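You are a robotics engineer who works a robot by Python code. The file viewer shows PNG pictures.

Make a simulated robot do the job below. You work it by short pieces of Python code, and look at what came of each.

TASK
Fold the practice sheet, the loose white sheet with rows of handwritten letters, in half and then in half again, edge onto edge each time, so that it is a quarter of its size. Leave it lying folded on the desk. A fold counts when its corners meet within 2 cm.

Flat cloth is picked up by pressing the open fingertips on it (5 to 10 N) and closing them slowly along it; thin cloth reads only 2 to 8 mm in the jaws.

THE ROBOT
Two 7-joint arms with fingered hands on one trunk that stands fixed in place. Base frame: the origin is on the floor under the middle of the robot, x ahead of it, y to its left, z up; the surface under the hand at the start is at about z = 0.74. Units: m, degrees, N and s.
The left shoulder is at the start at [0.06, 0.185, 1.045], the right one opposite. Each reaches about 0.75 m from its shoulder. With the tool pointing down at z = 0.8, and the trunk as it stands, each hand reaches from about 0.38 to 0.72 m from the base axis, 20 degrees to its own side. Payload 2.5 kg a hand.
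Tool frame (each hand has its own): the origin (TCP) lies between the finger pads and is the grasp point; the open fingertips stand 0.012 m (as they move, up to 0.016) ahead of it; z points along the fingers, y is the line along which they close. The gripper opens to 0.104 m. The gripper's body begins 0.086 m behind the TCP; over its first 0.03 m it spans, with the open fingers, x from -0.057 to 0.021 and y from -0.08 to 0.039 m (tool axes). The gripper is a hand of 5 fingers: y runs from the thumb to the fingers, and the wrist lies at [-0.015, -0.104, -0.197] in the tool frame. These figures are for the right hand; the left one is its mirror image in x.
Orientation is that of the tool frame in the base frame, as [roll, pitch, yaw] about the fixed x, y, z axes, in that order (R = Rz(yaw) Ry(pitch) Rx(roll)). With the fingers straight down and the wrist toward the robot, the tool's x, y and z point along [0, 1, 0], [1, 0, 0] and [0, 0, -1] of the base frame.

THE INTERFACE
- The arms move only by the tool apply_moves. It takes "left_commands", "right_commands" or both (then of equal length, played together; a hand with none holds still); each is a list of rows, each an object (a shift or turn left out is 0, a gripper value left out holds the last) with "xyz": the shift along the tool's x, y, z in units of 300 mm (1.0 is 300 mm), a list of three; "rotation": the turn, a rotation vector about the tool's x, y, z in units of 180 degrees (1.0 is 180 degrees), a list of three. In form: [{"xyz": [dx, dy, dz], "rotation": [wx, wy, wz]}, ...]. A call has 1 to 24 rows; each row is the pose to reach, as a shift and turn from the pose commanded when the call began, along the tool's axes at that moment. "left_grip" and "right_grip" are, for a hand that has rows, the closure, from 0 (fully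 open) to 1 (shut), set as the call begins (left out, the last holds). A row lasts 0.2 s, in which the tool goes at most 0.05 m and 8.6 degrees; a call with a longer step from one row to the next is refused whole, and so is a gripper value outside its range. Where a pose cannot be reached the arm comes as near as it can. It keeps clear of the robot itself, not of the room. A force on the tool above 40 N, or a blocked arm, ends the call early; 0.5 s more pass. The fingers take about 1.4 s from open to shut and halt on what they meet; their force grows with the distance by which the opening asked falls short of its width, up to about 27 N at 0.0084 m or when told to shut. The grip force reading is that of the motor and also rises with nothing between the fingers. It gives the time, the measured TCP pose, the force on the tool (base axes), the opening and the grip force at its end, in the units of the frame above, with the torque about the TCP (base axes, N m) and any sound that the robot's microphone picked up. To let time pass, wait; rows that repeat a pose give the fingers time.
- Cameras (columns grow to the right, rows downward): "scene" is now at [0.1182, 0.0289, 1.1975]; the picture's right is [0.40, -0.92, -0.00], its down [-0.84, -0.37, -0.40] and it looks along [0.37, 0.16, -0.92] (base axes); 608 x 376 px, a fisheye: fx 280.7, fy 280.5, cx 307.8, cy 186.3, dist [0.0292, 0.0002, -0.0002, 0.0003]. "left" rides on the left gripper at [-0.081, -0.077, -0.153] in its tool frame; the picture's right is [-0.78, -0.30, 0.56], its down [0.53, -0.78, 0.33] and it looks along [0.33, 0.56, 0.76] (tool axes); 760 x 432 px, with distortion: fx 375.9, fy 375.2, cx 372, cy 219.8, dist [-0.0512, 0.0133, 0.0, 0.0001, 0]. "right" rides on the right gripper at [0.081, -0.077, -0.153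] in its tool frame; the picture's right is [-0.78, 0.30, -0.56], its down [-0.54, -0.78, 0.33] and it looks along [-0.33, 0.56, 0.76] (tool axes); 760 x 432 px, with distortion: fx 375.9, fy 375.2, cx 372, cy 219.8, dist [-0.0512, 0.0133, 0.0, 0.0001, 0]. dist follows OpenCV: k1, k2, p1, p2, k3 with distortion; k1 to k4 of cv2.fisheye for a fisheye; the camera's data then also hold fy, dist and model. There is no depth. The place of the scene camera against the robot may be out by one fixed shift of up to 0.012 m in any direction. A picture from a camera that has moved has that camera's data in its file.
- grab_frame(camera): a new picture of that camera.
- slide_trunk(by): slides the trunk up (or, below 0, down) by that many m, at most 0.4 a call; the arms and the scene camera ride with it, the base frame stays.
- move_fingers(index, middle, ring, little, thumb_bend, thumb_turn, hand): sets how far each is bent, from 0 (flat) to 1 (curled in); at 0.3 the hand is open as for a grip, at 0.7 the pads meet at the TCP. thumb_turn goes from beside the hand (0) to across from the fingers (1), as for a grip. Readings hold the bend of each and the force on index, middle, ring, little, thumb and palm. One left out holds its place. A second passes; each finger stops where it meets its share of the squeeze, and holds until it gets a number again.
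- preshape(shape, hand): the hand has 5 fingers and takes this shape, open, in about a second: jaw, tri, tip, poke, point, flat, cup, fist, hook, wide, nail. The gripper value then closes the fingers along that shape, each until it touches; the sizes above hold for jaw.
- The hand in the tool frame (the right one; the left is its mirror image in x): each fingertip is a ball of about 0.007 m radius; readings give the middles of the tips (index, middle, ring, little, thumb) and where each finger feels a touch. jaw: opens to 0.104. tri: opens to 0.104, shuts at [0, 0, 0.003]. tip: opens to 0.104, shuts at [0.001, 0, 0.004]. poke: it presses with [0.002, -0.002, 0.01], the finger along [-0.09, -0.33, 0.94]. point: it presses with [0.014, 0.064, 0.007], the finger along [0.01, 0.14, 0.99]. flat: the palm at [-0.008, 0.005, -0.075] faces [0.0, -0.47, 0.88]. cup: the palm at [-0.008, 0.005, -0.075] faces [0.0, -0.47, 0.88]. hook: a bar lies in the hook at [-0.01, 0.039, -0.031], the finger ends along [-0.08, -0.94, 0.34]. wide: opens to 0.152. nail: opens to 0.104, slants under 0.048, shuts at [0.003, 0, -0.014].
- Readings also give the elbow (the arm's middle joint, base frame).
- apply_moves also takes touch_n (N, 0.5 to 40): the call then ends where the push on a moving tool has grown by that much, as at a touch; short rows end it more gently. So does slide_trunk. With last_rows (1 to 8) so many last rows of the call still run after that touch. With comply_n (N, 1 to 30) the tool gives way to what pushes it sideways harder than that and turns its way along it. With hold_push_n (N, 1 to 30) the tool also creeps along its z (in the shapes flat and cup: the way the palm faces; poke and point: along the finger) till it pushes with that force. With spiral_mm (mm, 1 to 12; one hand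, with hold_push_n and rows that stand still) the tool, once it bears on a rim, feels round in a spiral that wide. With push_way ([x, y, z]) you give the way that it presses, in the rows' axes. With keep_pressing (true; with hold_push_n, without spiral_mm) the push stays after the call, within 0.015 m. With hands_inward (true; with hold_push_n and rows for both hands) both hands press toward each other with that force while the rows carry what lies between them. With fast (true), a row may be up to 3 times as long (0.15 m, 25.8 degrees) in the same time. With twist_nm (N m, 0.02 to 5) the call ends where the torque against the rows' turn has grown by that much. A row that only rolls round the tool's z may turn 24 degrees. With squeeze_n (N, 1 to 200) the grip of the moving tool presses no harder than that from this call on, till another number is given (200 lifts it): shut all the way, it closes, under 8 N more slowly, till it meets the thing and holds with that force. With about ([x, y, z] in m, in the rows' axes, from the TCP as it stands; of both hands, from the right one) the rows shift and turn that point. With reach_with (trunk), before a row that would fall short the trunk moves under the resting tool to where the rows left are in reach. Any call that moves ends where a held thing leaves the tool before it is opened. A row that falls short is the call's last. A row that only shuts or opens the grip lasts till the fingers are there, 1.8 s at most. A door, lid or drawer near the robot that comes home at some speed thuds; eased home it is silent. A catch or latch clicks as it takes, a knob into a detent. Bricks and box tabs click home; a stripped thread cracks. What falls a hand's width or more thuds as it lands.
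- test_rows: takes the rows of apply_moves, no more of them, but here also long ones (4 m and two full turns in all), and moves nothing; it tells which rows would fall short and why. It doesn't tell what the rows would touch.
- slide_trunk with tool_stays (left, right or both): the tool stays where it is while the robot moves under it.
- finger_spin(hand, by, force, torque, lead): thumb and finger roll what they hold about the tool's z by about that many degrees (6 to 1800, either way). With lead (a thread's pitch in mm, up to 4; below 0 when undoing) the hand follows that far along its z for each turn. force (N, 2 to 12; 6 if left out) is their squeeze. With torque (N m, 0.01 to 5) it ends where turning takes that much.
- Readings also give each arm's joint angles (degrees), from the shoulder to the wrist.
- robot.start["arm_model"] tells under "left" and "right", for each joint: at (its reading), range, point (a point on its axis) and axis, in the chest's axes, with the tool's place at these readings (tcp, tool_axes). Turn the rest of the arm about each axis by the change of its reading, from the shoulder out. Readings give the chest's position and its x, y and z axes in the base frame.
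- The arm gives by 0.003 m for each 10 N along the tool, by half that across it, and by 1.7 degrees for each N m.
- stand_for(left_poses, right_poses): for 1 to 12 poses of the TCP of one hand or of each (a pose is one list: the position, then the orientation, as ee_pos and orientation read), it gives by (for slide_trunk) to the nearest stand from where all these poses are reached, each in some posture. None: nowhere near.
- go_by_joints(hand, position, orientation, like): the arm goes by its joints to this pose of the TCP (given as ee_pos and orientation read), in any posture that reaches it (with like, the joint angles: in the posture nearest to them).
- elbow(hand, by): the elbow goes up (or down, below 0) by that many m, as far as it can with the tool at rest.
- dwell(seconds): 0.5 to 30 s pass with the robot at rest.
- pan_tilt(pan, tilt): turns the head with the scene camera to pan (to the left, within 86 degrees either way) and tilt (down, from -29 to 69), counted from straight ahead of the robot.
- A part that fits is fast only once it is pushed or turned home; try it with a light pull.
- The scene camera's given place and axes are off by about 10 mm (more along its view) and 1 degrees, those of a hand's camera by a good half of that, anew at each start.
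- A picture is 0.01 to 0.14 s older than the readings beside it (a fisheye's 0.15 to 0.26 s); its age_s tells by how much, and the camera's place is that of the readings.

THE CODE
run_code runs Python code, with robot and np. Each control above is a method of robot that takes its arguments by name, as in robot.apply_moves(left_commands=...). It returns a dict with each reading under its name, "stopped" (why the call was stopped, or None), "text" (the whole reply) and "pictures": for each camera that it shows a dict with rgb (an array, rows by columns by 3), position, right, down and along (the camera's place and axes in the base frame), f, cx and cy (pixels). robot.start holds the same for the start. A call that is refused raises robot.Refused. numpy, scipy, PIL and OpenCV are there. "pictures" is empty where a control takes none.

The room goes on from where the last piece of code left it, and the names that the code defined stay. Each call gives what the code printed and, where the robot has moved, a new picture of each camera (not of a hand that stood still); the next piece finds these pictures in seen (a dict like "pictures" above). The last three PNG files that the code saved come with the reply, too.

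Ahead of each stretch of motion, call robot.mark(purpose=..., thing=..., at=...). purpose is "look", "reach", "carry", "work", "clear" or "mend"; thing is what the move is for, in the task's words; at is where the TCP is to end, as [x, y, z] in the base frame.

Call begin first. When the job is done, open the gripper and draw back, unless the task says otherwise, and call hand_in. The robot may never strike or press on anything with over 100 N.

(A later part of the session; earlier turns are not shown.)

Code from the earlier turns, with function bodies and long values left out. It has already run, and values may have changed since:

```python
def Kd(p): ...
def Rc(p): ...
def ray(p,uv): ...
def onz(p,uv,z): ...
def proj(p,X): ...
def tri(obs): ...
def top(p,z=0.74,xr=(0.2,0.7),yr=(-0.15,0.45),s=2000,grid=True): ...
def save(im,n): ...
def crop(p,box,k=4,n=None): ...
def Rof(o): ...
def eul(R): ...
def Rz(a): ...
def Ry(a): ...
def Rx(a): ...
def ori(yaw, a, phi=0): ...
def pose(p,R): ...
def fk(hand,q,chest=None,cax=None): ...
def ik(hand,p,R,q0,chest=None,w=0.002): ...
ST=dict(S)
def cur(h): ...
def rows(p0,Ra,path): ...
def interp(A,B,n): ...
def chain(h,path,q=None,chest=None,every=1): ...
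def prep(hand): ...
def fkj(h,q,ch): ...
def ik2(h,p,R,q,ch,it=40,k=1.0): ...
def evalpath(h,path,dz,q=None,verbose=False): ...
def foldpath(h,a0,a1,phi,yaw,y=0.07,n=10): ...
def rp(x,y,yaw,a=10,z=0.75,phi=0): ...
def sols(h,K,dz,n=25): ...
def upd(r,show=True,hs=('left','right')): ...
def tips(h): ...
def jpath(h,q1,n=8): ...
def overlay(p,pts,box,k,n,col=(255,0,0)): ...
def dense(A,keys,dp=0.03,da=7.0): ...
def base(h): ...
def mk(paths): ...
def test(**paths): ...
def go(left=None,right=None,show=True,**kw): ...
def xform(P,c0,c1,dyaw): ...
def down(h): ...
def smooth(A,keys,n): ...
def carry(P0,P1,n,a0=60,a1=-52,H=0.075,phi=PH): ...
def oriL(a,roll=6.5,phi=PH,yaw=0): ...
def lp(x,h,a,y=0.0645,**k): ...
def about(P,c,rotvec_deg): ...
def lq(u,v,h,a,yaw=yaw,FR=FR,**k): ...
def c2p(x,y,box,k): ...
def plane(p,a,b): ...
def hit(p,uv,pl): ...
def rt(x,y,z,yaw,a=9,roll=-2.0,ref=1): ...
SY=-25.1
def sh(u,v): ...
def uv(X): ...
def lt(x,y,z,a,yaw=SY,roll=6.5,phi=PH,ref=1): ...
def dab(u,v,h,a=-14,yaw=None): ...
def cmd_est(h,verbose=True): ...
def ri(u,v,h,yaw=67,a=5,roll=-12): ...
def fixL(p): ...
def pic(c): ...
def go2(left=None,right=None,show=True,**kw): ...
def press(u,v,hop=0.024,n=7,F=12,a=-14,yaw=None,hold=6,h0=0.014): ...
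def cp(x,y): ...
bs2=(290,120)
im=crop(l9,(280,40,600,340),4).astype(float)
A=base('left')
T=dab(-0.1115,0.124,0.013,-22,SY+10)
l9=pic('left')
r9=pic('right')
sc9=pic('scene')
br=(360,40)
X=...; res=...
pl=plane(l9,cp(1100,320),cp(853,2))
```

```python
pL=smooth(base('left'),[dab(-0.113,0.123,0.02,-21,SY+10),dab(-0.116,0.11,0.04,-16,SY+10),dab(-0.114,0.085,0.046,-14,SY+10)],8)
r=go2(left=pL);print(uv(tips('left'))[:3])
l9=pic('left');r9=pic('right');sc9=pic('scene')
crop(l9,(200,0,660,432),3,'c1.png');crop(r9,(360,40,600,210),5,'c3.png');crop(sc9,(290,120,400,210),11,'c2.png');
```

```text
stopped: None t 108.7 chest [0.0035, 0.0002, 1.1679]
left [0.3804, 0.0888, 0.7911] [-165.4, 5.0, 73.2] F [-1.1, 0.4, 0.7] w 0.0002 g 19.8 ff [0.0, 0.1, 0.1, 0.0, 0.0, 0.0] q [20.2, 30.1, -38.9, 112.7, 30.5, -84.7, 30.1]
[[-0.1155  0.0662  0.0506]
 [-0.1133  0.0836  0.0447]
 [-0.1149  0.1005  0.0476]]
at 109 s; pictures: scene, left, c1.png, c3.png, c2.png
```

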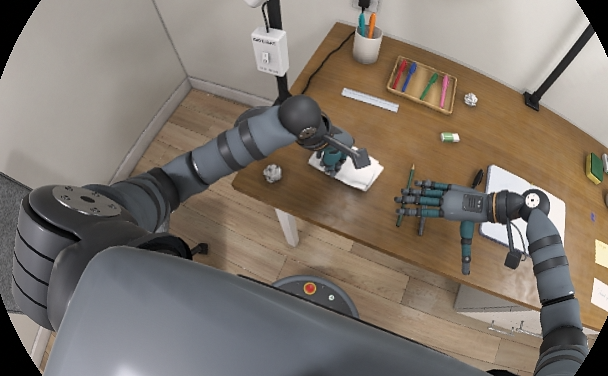

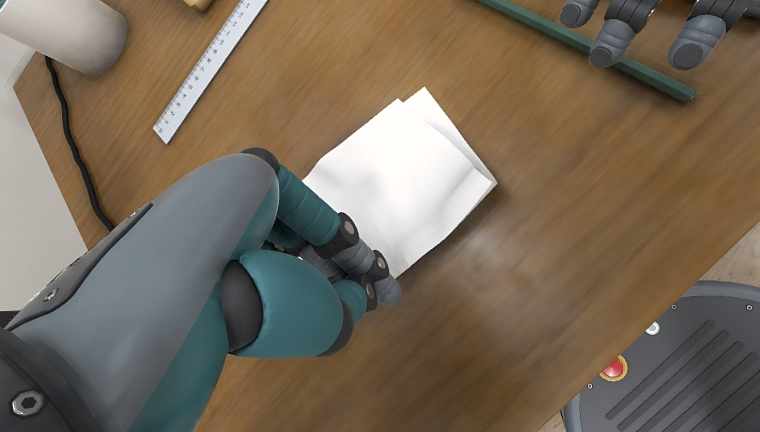

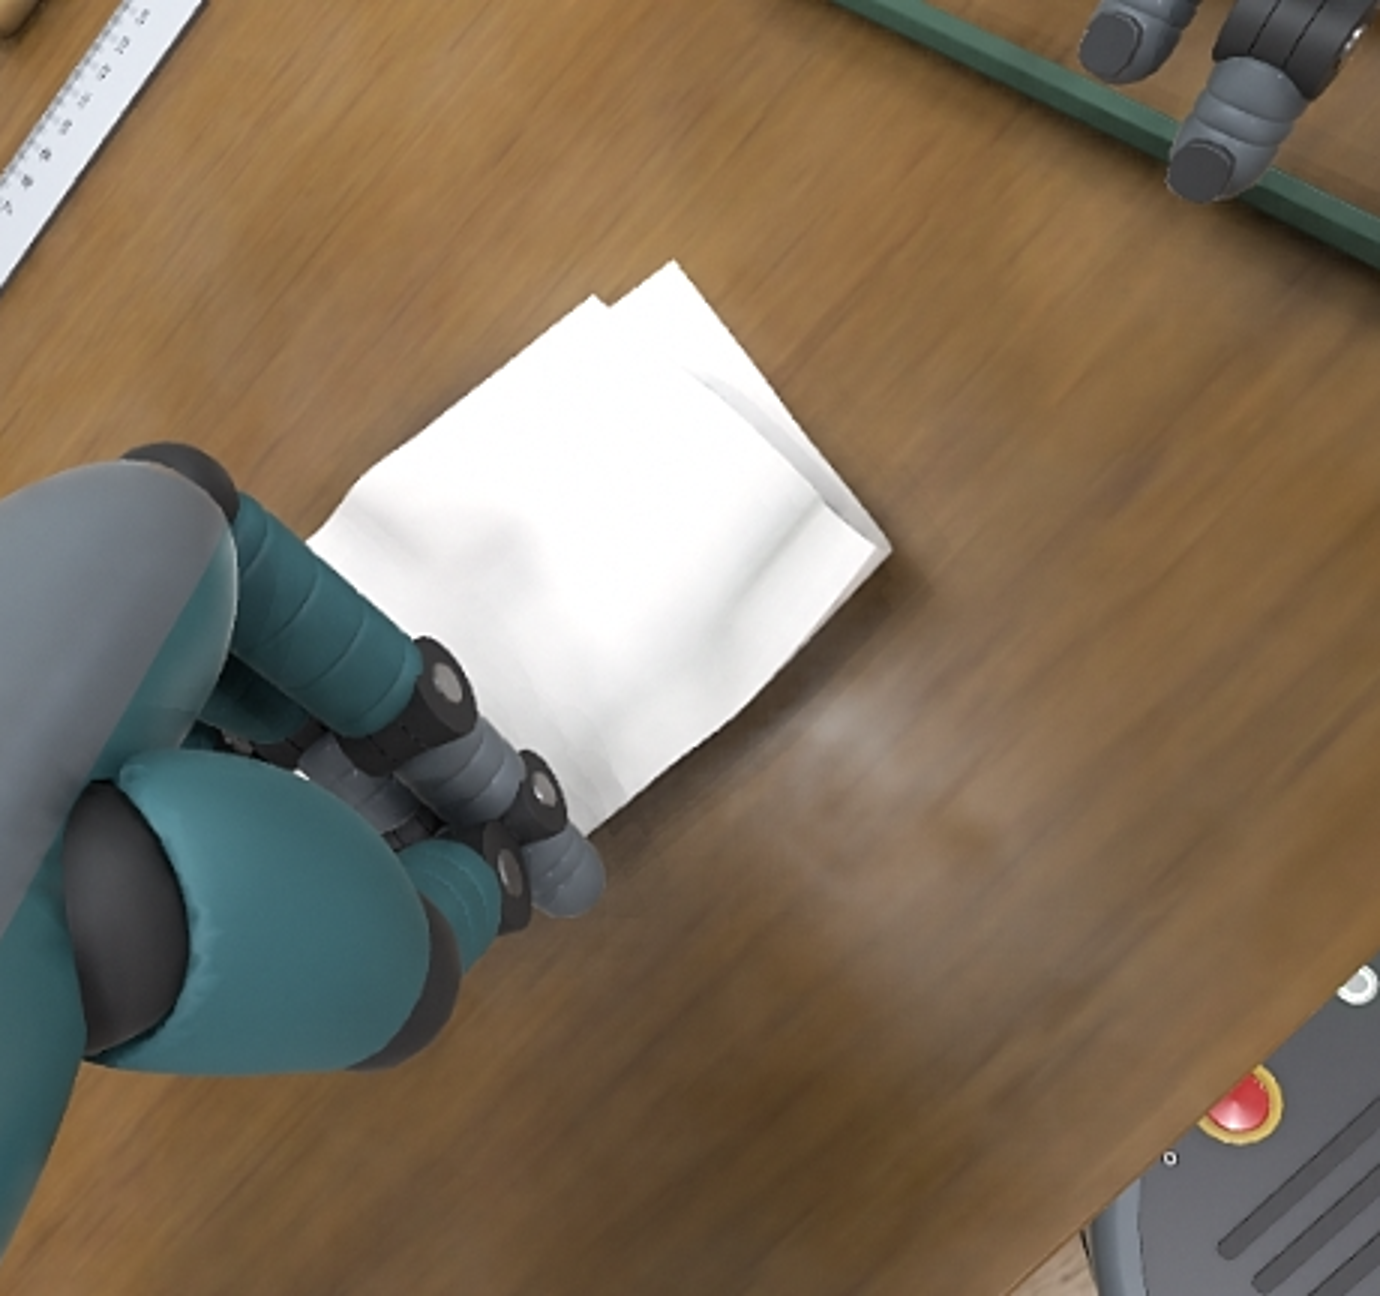

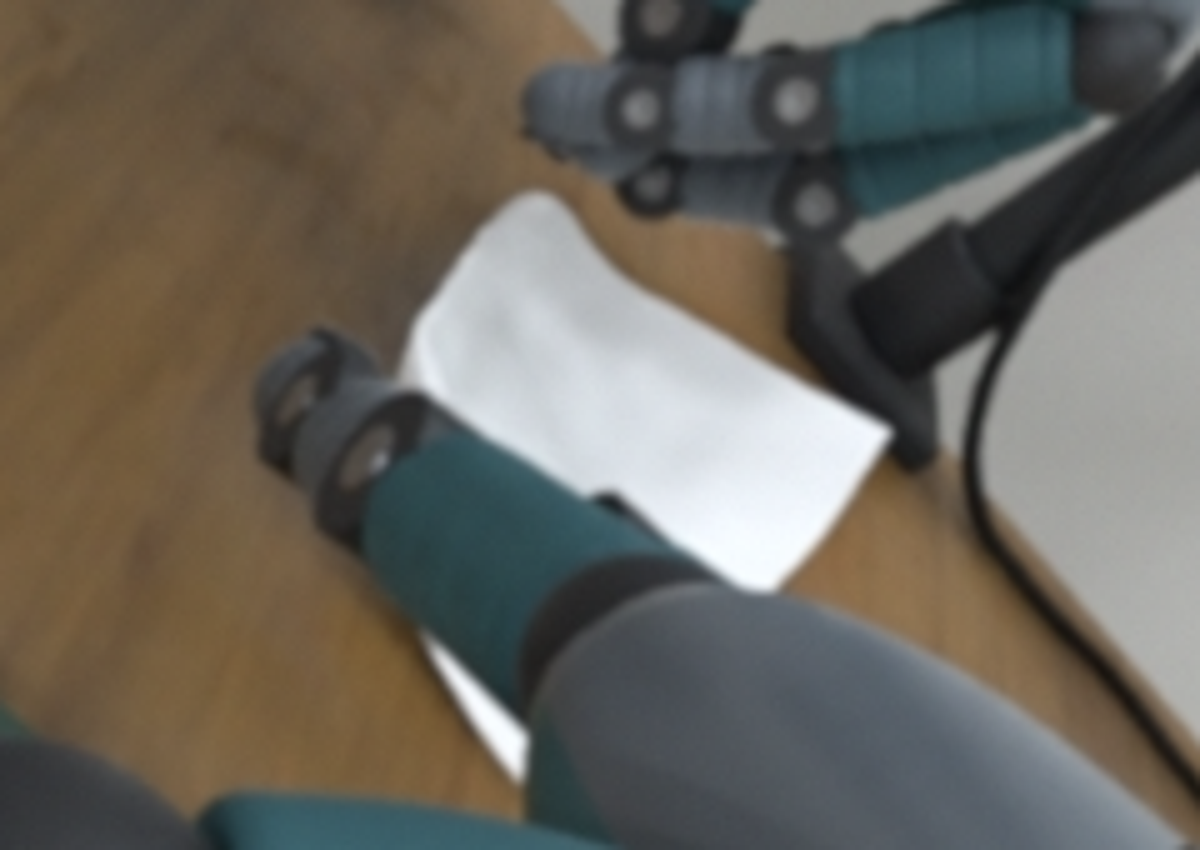

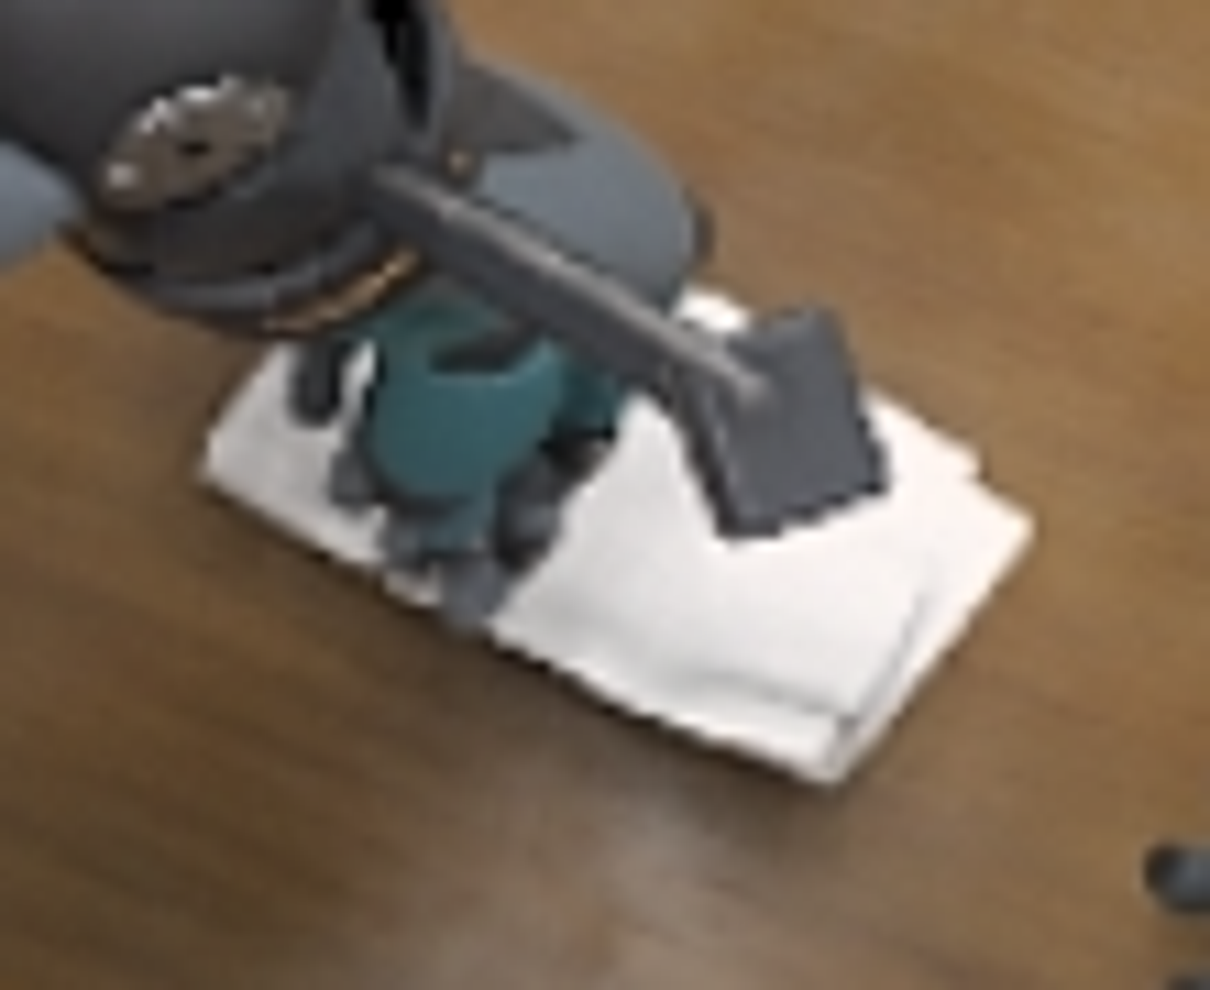

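```python
for n,a,b in(('botR',cp(674,260),(1035,522)),('topR',cp(594,294),(978,462)),('apexR',cp(892,548),(830,785)),('ridgeR',cp(875,545),(832,757)),('troughR',cp(825,503),(850,718)),('kink',cp(735,715),(620,700))):
    X,res=tri([(l9,a),(sc9,c2p(*b,bs2,11))]);print(n,uv(X),res)
print(uv(l9['position']))
im=crop(l9,(380,120,520,290),7).astype(float);save(np.clip((im-150)*255/105,0,255).astype(np.uint8),'c1.png')
```

```text
botR [0.0045 0.0134 0.0098] [array([-0., -0.]), array([-0.,  0.])]
topR [0.005  0.0315 0.0118] [array([0.6, 0.2]), array([-0. , -0.2])]
apexR [-0.0796 -0.0017  0.0251] [array([-0.1,  0.7]), array([ 0.1, -0. ])]
ridgeR [-0.0812  0.0003  0.0378] [array([ 0.2, -0.6]), array([-0.2,  0. ])]
troughR [-0.0674  0.0053  0.0277] [array([0. , 0.2]), array([ 0., -0.])]
kink [-0.0962  0.0377  0.0216] [array([-3.6,  3.3]), array([1.1, 0.5])]
[-0.1397  0.0016  0.2236]
at 109 s; pictures: c1.png
```

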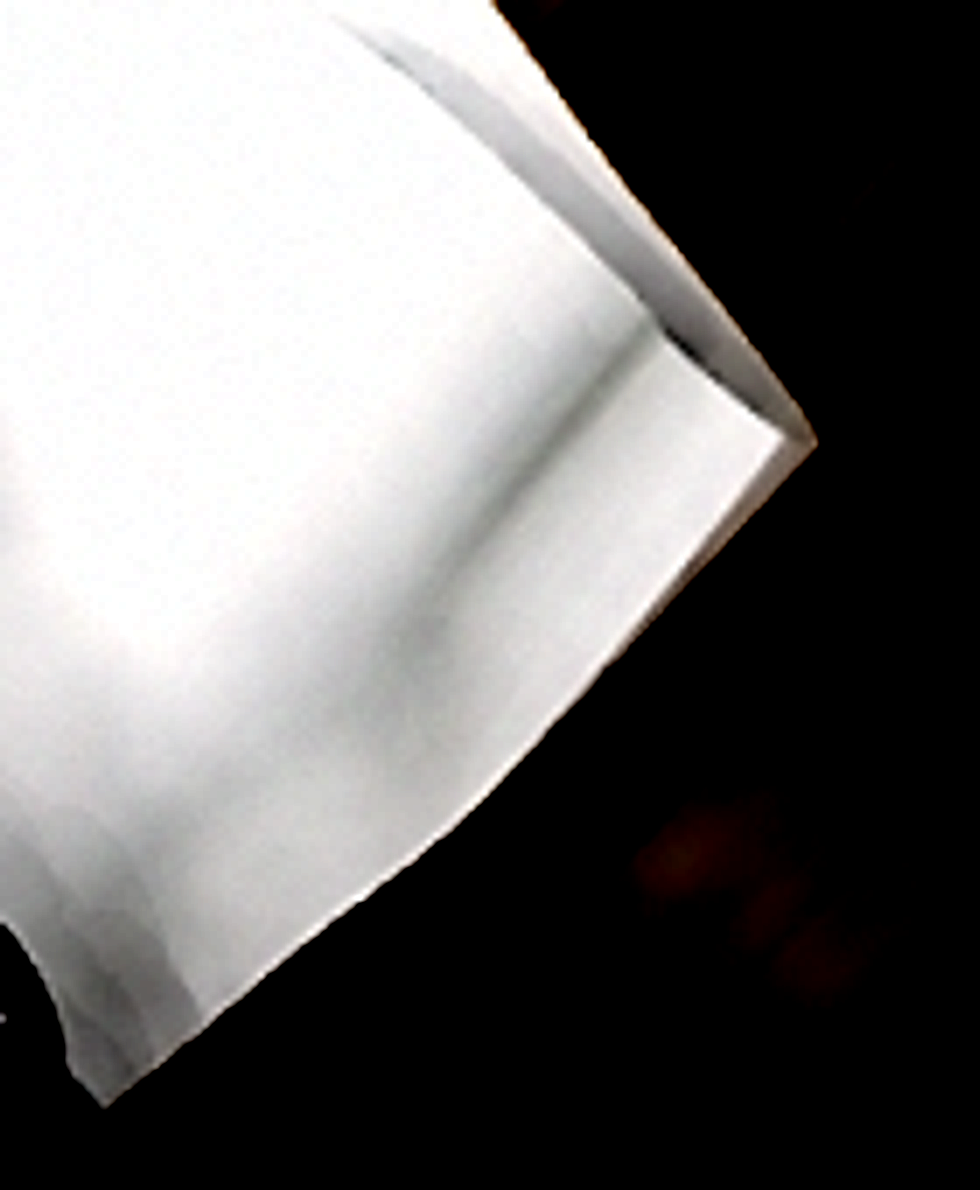

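```python
yw=SY+11
pL=smooth(base('left'),[dab(-0.098,0.055,0.058,-17,yw),dab(-0.079,0.024,0.054,-20,yw),dab(-0.078,0.021,0.038,-22,yw),dab(-0.087,0.0205,0.023,-22,yw),dab(-0.0935,0.020,0.012,-22,yw)],14)
test(left=pL)
robot.mark(purpose='work',thing='crease of the first fold',at=[float(v) for v in dab(-0.0935,0.020,0.008,-22,yw)[0]])
go2(left=pL,show=False)
r=go(left=[base('left')]*7,hold_push_n=16,push_way=down('left'));print(uv(tips('left'))[:3])
cmd_est('left')
l9=pic('left');r9=pic('right');sc9=pic('scene')
crop(l9,(160,70,520,432),3,'c1.png');crop(r9,(360,40,600,210),5,'c3.png');crop(sc9,(290,120,400,210),11,'c2.png');
```

```text
every row is in reach
left fingertips at the last pose, as now bent (base frame): [[0.368, 0.017, 0.757], [0.376, 0.032, 0.752], [0.382, 0.049, 0.754], [0.393, 0.061, 0.762], [0.381, 0.022, 0.757]]
stopped: None t 113.5 chest [0.0025, -0.0006, 1.1687]
left [0.3766, 0.0222, 0.7495] [-158.1, 5.0, 75.0] F [1.3, 2.5, 15.7] w 0.0002 g 20.2 ff [0.0, 0.0, 0.0, 0.1, 0.1, 0.1] q [25.1, 15.7, -46.9, 96.0, 25.0, -86.2, 33.4]
[[-0.0917  0.0042  0.0094]
 [-0.0937  0.022   0.0074]
 [-0.0946  0.038   0.0073]]
cmd offset left [-0.0032  0.0005 -0.0063]
at 114 s; pictures: scene, left, c1.png, c3.png, c2.png
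```

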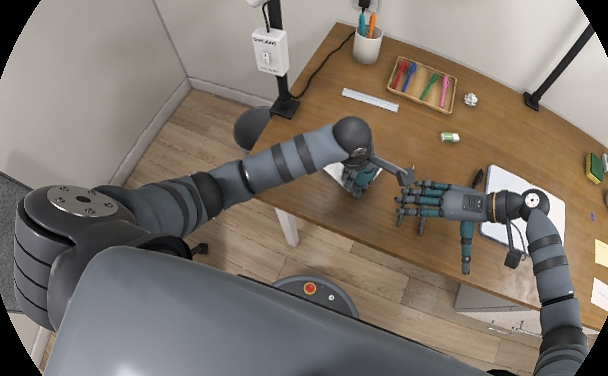

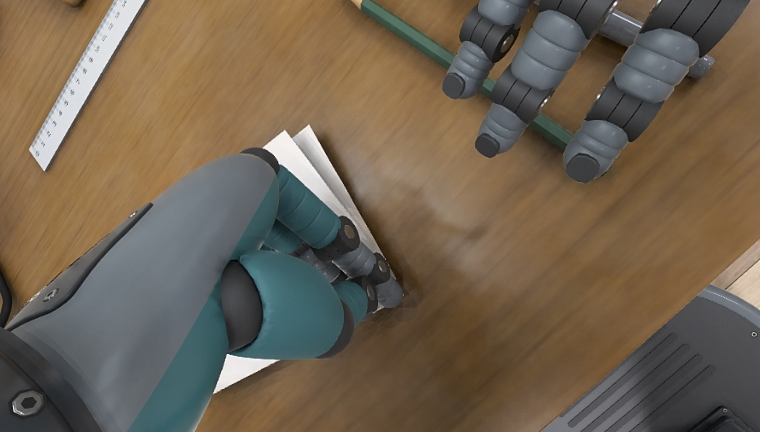

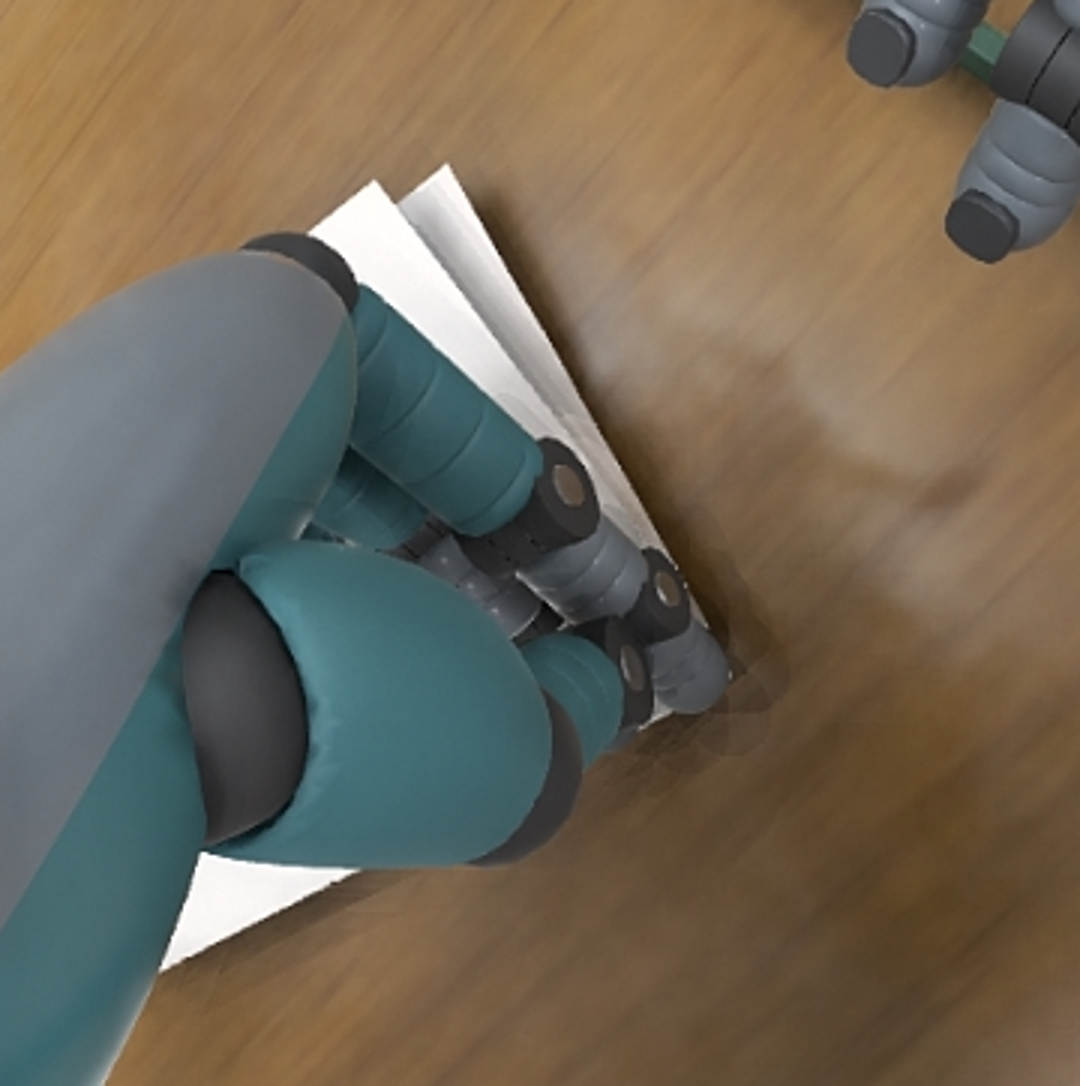

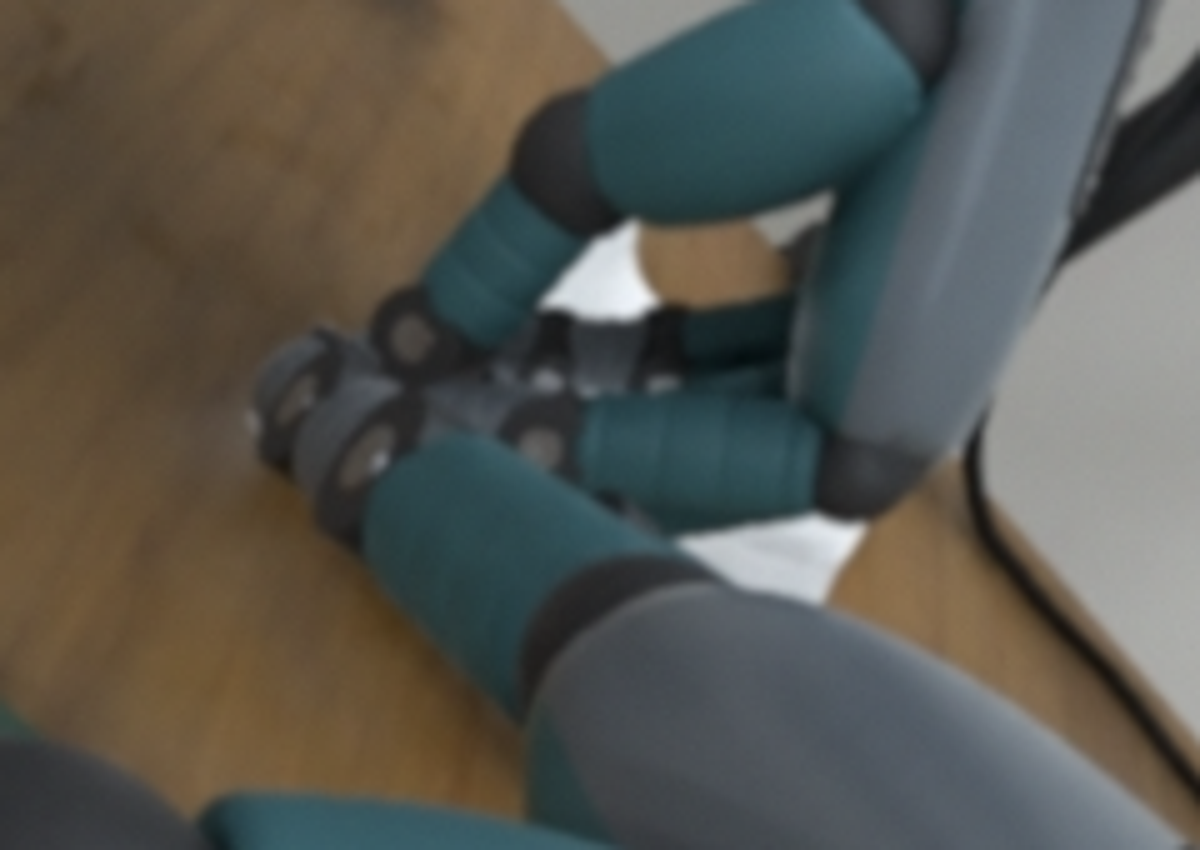

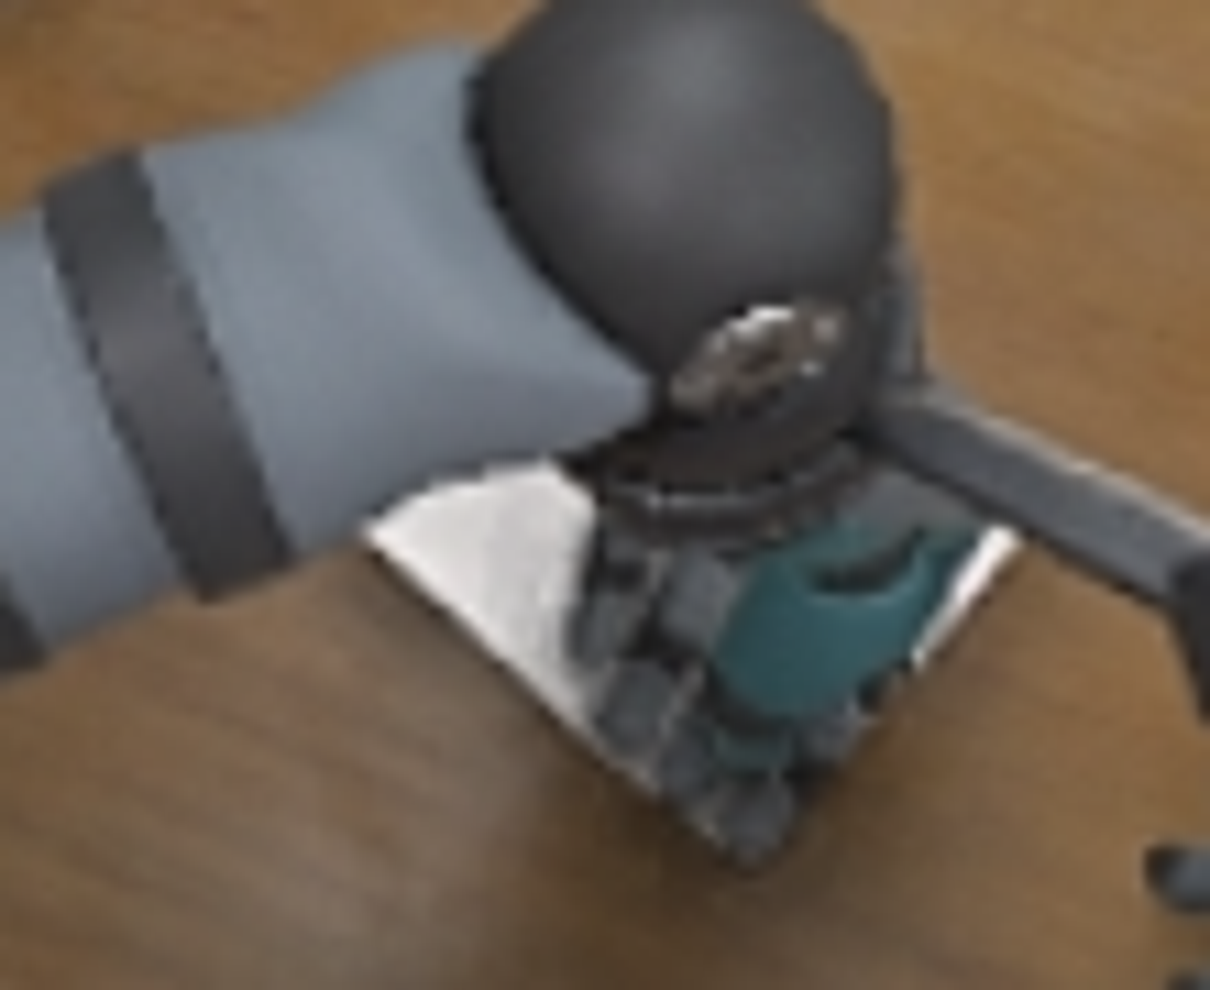

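```python
pL=smooth(base('left'),[dab(-0.095,0.021,0.022,-21,yw),dab(-0.099,0.04,0.045,-17,yw-2),dab(-0.104,0.085,0.048,-14,yw-5)],9)
r=go2(left=pL);print(uv(tips('left'))[:3])
l9=pic('left');r9=pic('right');sc9=pic('scene')
crop(l9,(200,0,660,432),3,'c1.png');crop(r9,(360,40,600,210),5,'c3.png');crop(sc9,(290,120,400,210),11,'c2.png');
```

```text
stopped: None t 115.8 chest [0.0033, -0.0009, 1.1687]
left [0.3894, 0.0855, 0.7913] [-165.6, 4.8, 68.8] F [0.3, -0.6, -0.5] w 0.0002 g 19.9 ff [0.0, 0.0, 0.0, 0.1, 0.1, 0.1] q [22.8, 29.3, -39.4, 109.8, 33.2, -84.0, 24.9]
[[-0.1069  0.0678  0.0504]
 [-0.1031  0.0852  0.0462]
 [-0.1031  0.1016  0.0481]]
at 116 s; pictures: scene, left, c1.png, c3.png, c2.png
```

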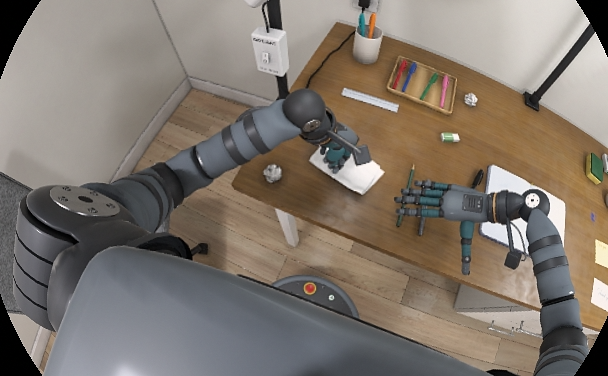

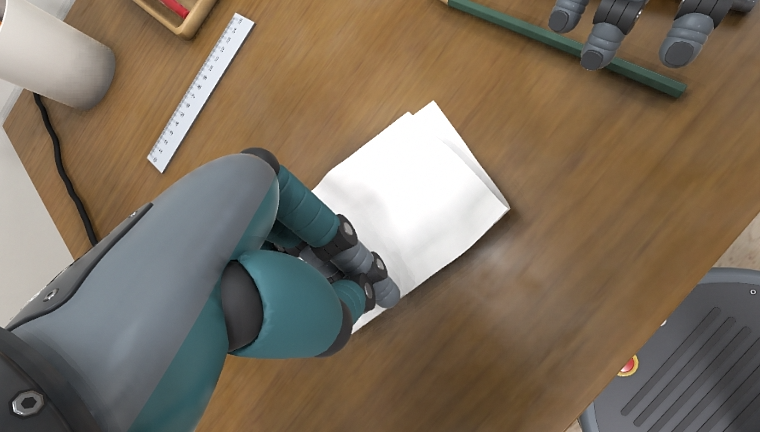

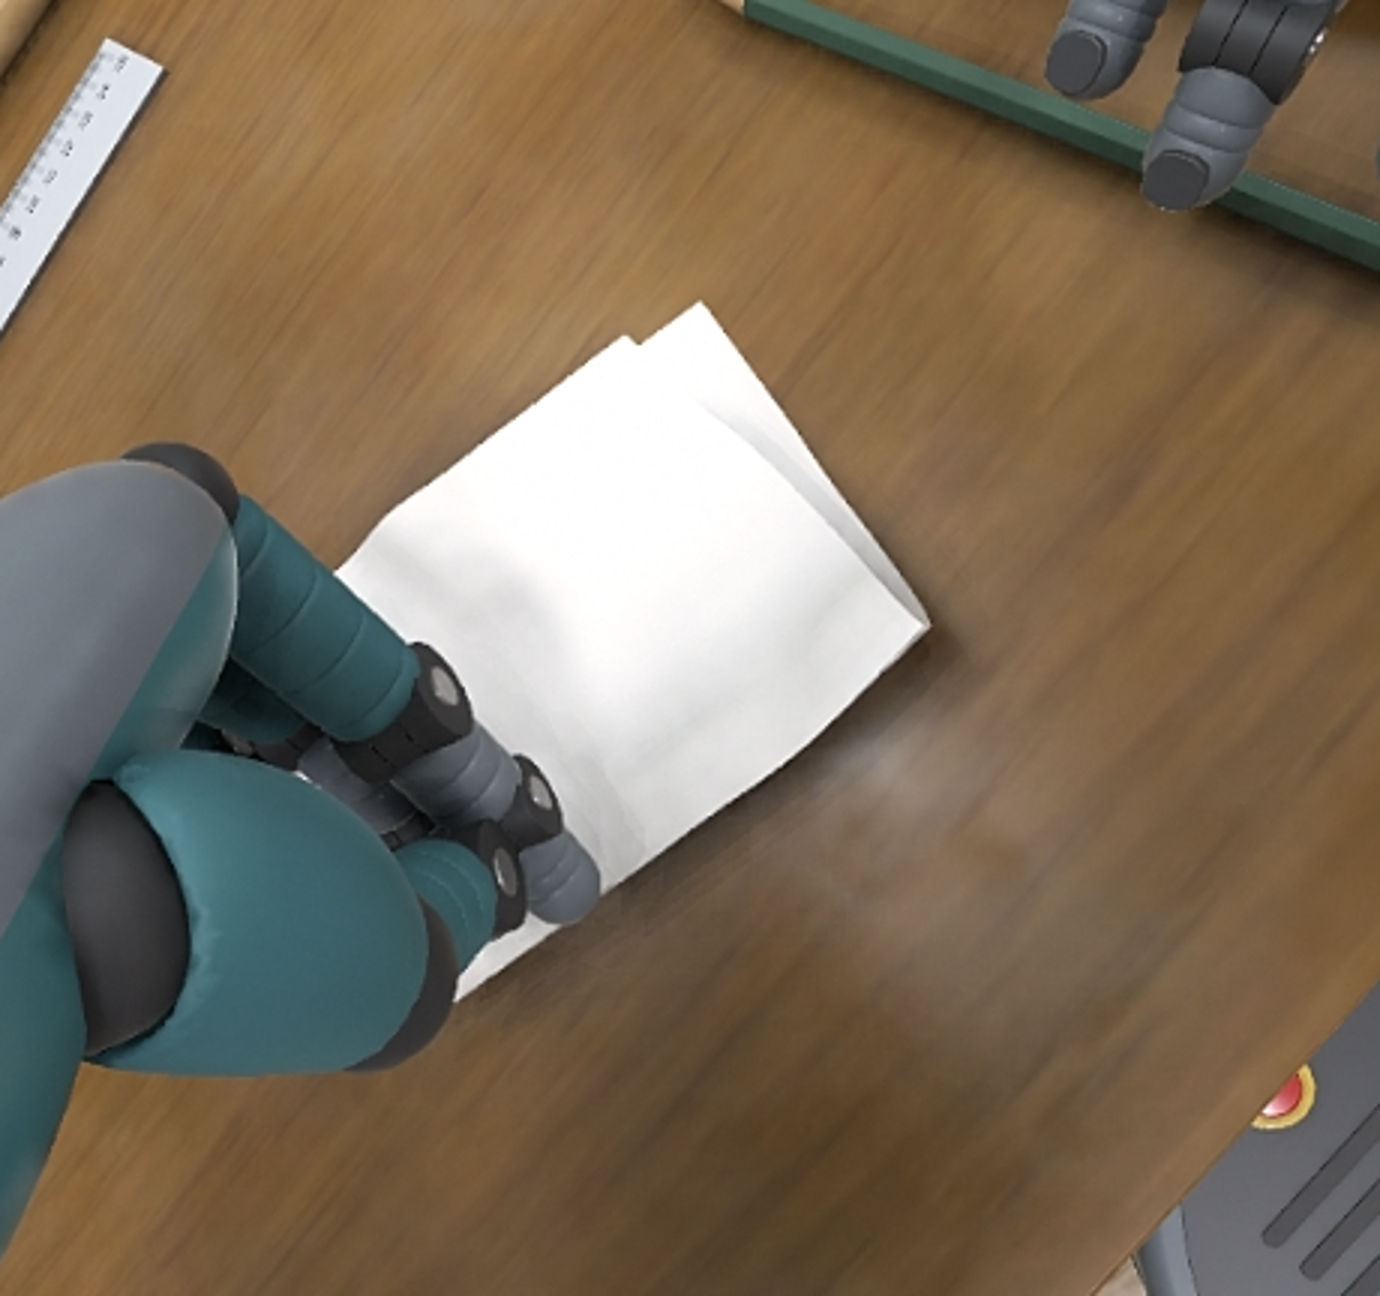

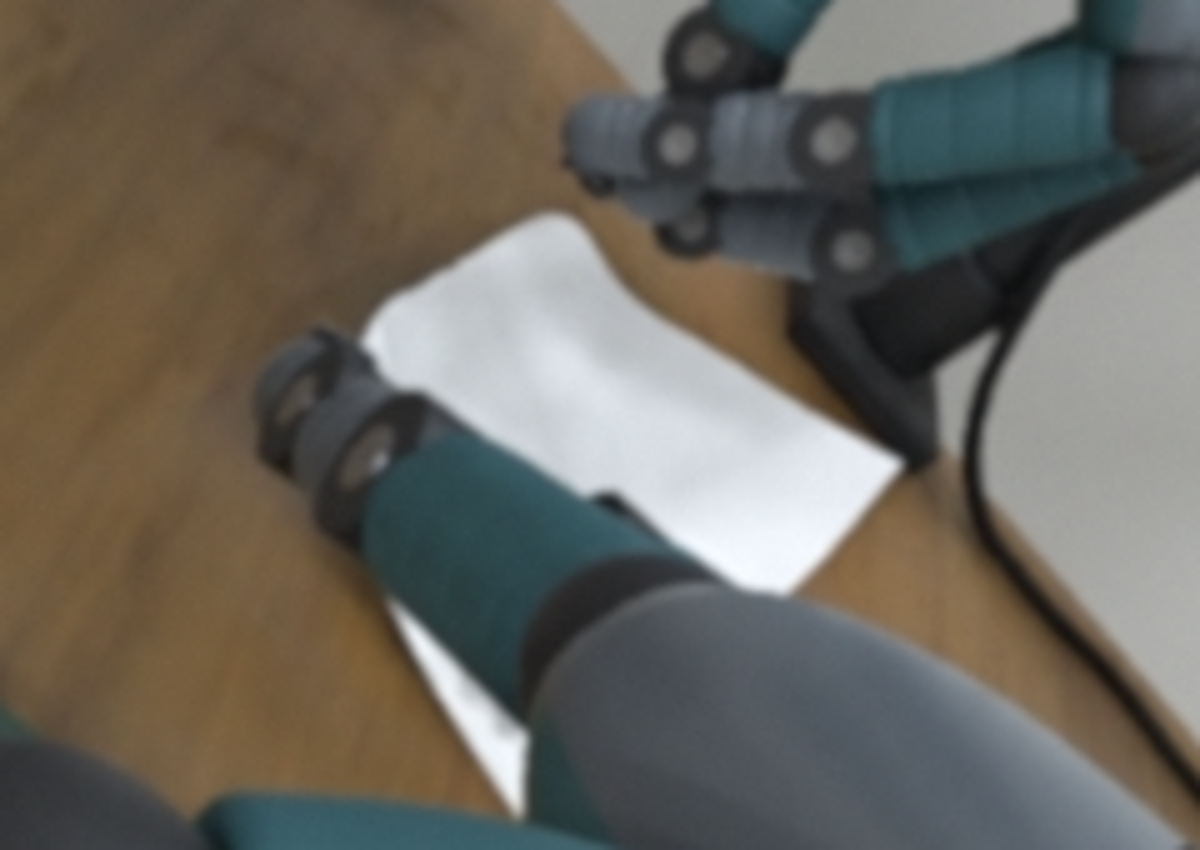

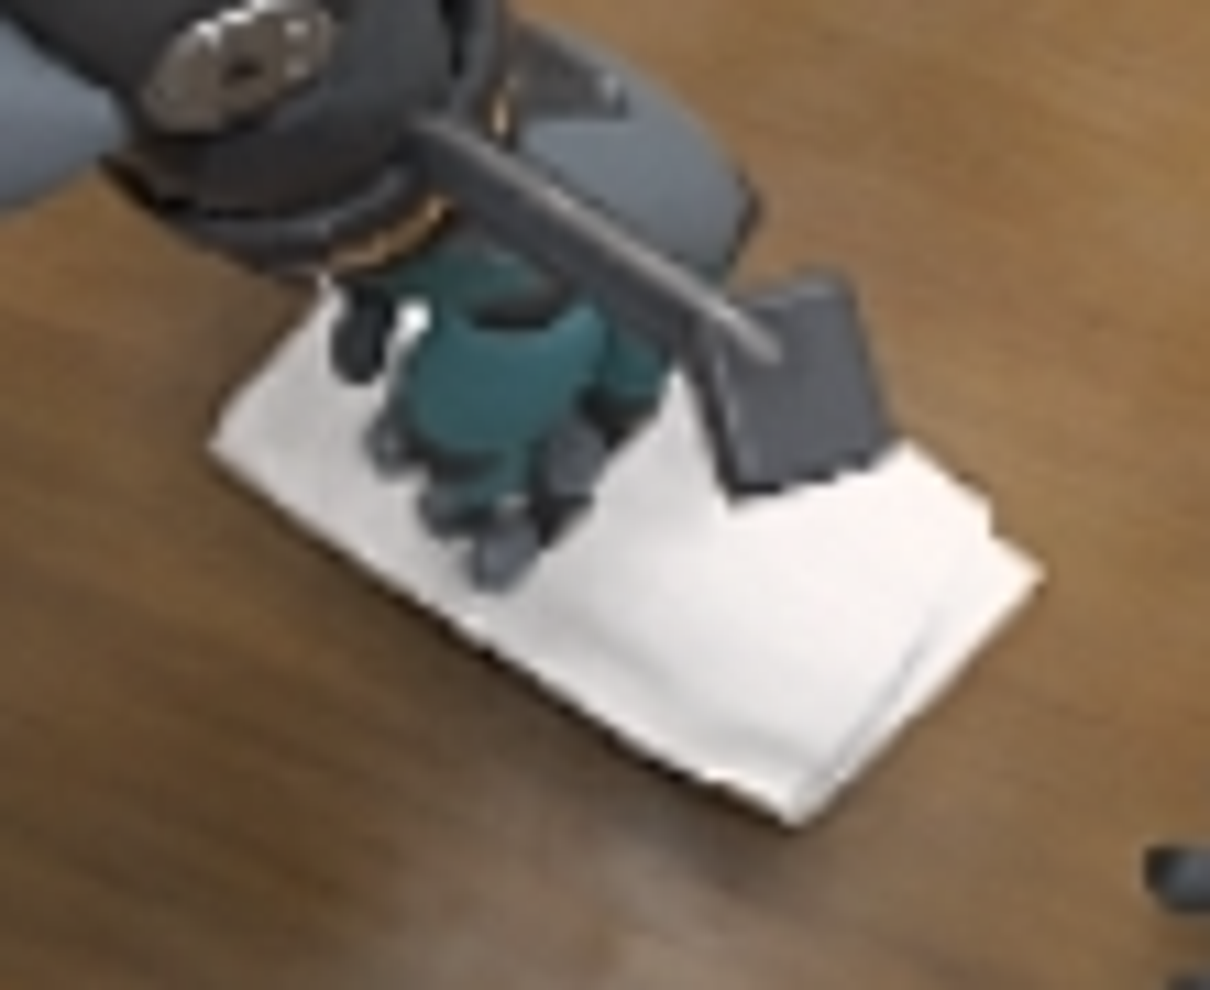

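```python
b4=(200,0)
for n,a,b in(('botR',cp(700,301),(1045,575)),('topR',cp(626,335),(990,505)),('apexR',cp(931,625),(798,828)),('ridgeR',cp(921,625),(795,808)),('kink',cp(780,768),(620,735))):
    X,res=tri([(l9,a),(sc9,c2p(*b,bs2,11))]);print(n,uv(X),res)
X,res=tri([(r9,c2p(530,218,br,5)),(sc9,c2p(210,445,bs2,11))]);print('apexL',uv(X),res)
print('R ray topL',[uv(onz(r9,[c2p(905,462,br,5)],z)) for z in(0.765,0.772,0.779)])
pl=plane(sc9,c2p(300,510,bs2,11),c2p(600,720,bs2,11))
for q in(cp(610,888),cp(455,1000)): print(uv(hit(l9,q,pl)))
for z in(0.741,0.755,0.765): print(z,uv(onz(l9,[cp(640,345),cp(385,517),cp(335,572)],z))[:,:2].ravel())
im=crop(l9,(290,80,530,340),5).astype(float);save(np.clip((im-190)*255/65,0,255).astype(np.uint8),'c1.png')
```

```text
botR [0.0021 0.0052 0.0017] [array([0.8, 0.8]), array([ 0.2, -0.3])]
topR [-0.0022  0.022   0.0139] [array([0.2, 0.1]), array([ 0. , -0.1])]
apexR [-0.0891 -0.0024  0.0192] [array([ 0.2, -0.7]), array([-0.1, -0. ])]
ridgeR [-0.0904 -0.0007  0.0286] [array([ 0.2, -0.6]), array([-0.1, -0. ])]
kink [-0.1003  0.0346  0.0171] [array([-1.5,  1.7]), array([0.5, 0.2])]
apexL [-0.1161  0.1437  0.0051] [array([1.3, 0.5]), array([-0.3,  0.6])]
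R ray topL [array([[-0.0236,  0.2038,  0.025 ]]), array([[-0.0242,  0.1784,  0.032 ]]), array([[-0.0248,  0.1531,  0.039 ]])]
[-0.1055  0.0745  0.0123]
[-0.1124  0.1155  0.0111]
0.741 [ 0.002   0.0214 -0.0007  0.0939 -0.0062  0.1114]
0.755 [-0.0066  0.0204 -0.009   0.0883 -0.0143  0.1048]
0.765 [-0.0127  0.0197 -0.015   0.0844 -0.02    0.1   ]
at 116 s; pictures: c1.png
```

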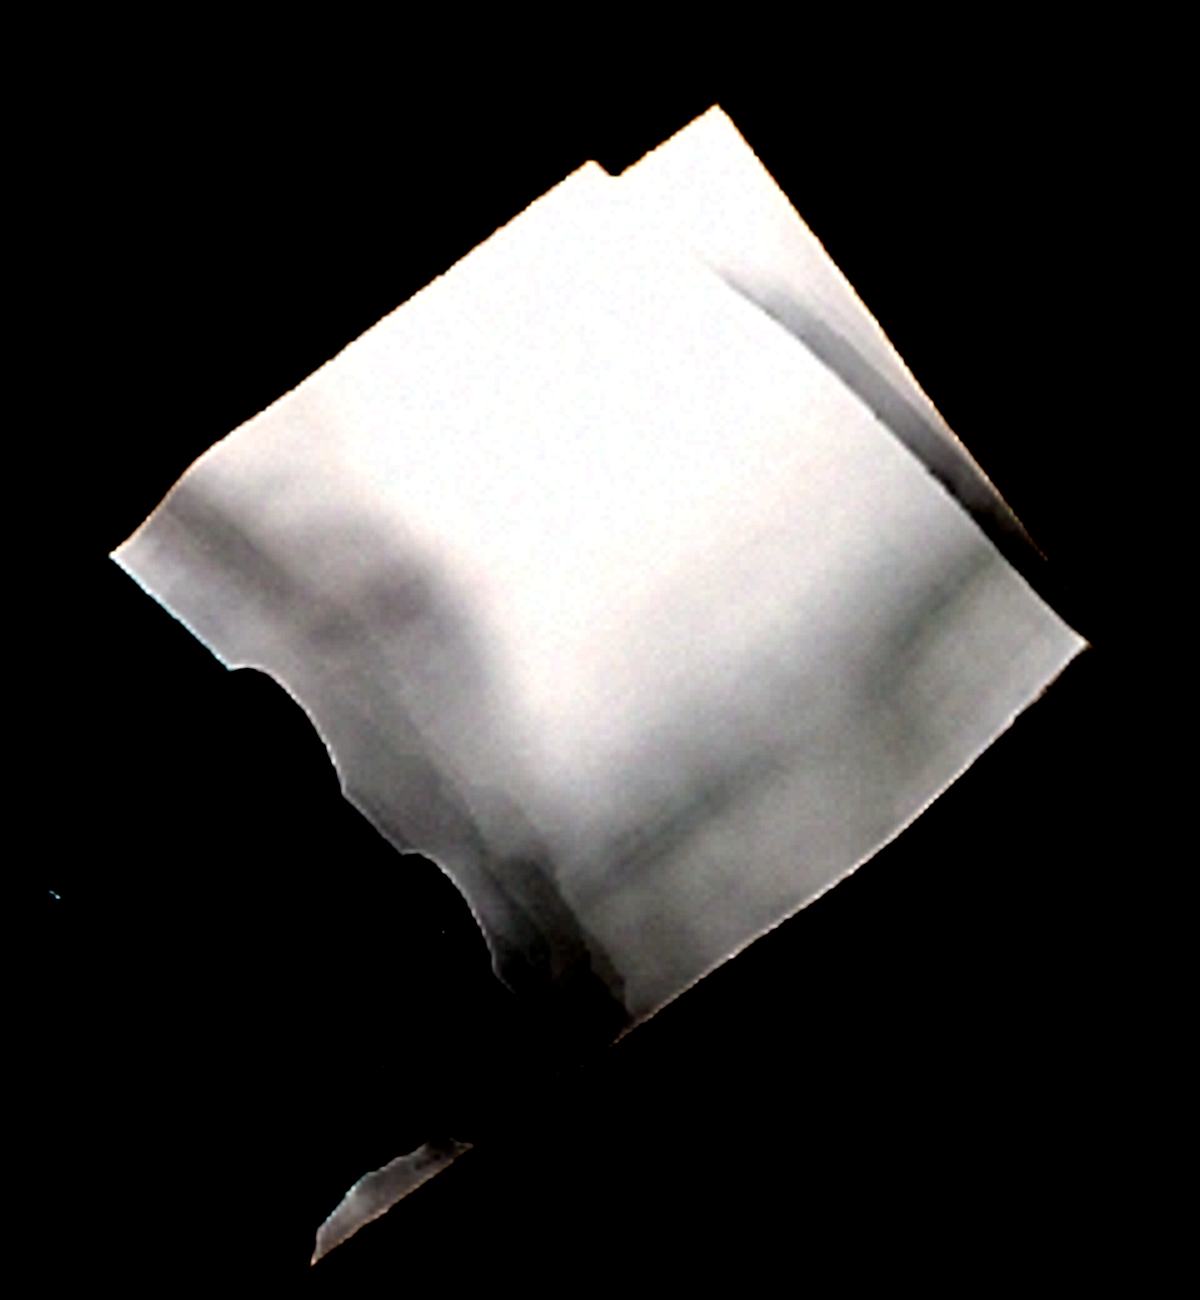

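```python
p,R=cur('left');mR=R.T@Rc(l9);mp=R.T@(l9['position']-p)
def camL(pos,o):
    R=Rof(o);d=dict(l9);C=R@mR;d['position']=np.array(pos)+R@mp;d['right'],d['down'],d['along']=C.T;return d
c5=camL([0.3766,0.0222,0.7495],[-158.1,5.0,75.0]);b5=(160,70)
print('botR',[ (uv(X),e) for X,e in [tri([(c5,c2p(447,165,b5,3)),(sc9,c2p(1022,537,bs2,11))])]])
for z in(0.741,0.75,0.76): print(z,uv(onz(c5,[c2p(447,165,b5,3),c2p(375,180,b5,3),c2p(650,724,b5,3),c2p(360,870,b5,3),c2p(165,970,b5,3)],z))[:,:2].ravel())
print(uv(onz(sc9,[c2p(365,535,bs2,11),c2p(580,735,bs2,11),c2p(720,845,bs2,11)],0.745)))
c3=camL([0.3885,0.0567,0.7505],[-158.3,4.7,67.2])
print('dab3',uv(onz(c3,[(353.5,94),(465.5,251),(400,305),(352,343)],0.741)))
```

```text
botR [(array([0.0007, 0.0122, 0.0166]), [array([4.3, 7.3]), array([ 1.2, -1.4])])]
0.741 [ 0.0144  0.0194  0.0191  0.0349 -0.0974  0.0179 -0.1055  0.0838 -0.1125  0.1367]
0.75 [ 0.0093  0.0158  0.0138  0.0305 -0.0971  0.0143 -0.1048  0.0771 -0.1114  0.1273]
0.76 [ 0.0037  0.0117  0.0079  0.0256 -0.0967  0.0104 -0.104   0.0695 -0.1102  0.117 ]
[[-0.1042  0.1069  0.005 ]
 [-0.1021  0.044   0.005 ]
 [-0.0975  0.0077  0.005 ]]
dab3 [[ 0.0104  0.0104  0.001 ]
 [-0.0949  0.      0.001 ]
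 [-0.1032  0.0426  0.001 ]
 [-0.1093  0.0764  0.001 ]]
at 116 s; pictures: none, as the robot has not moved
```

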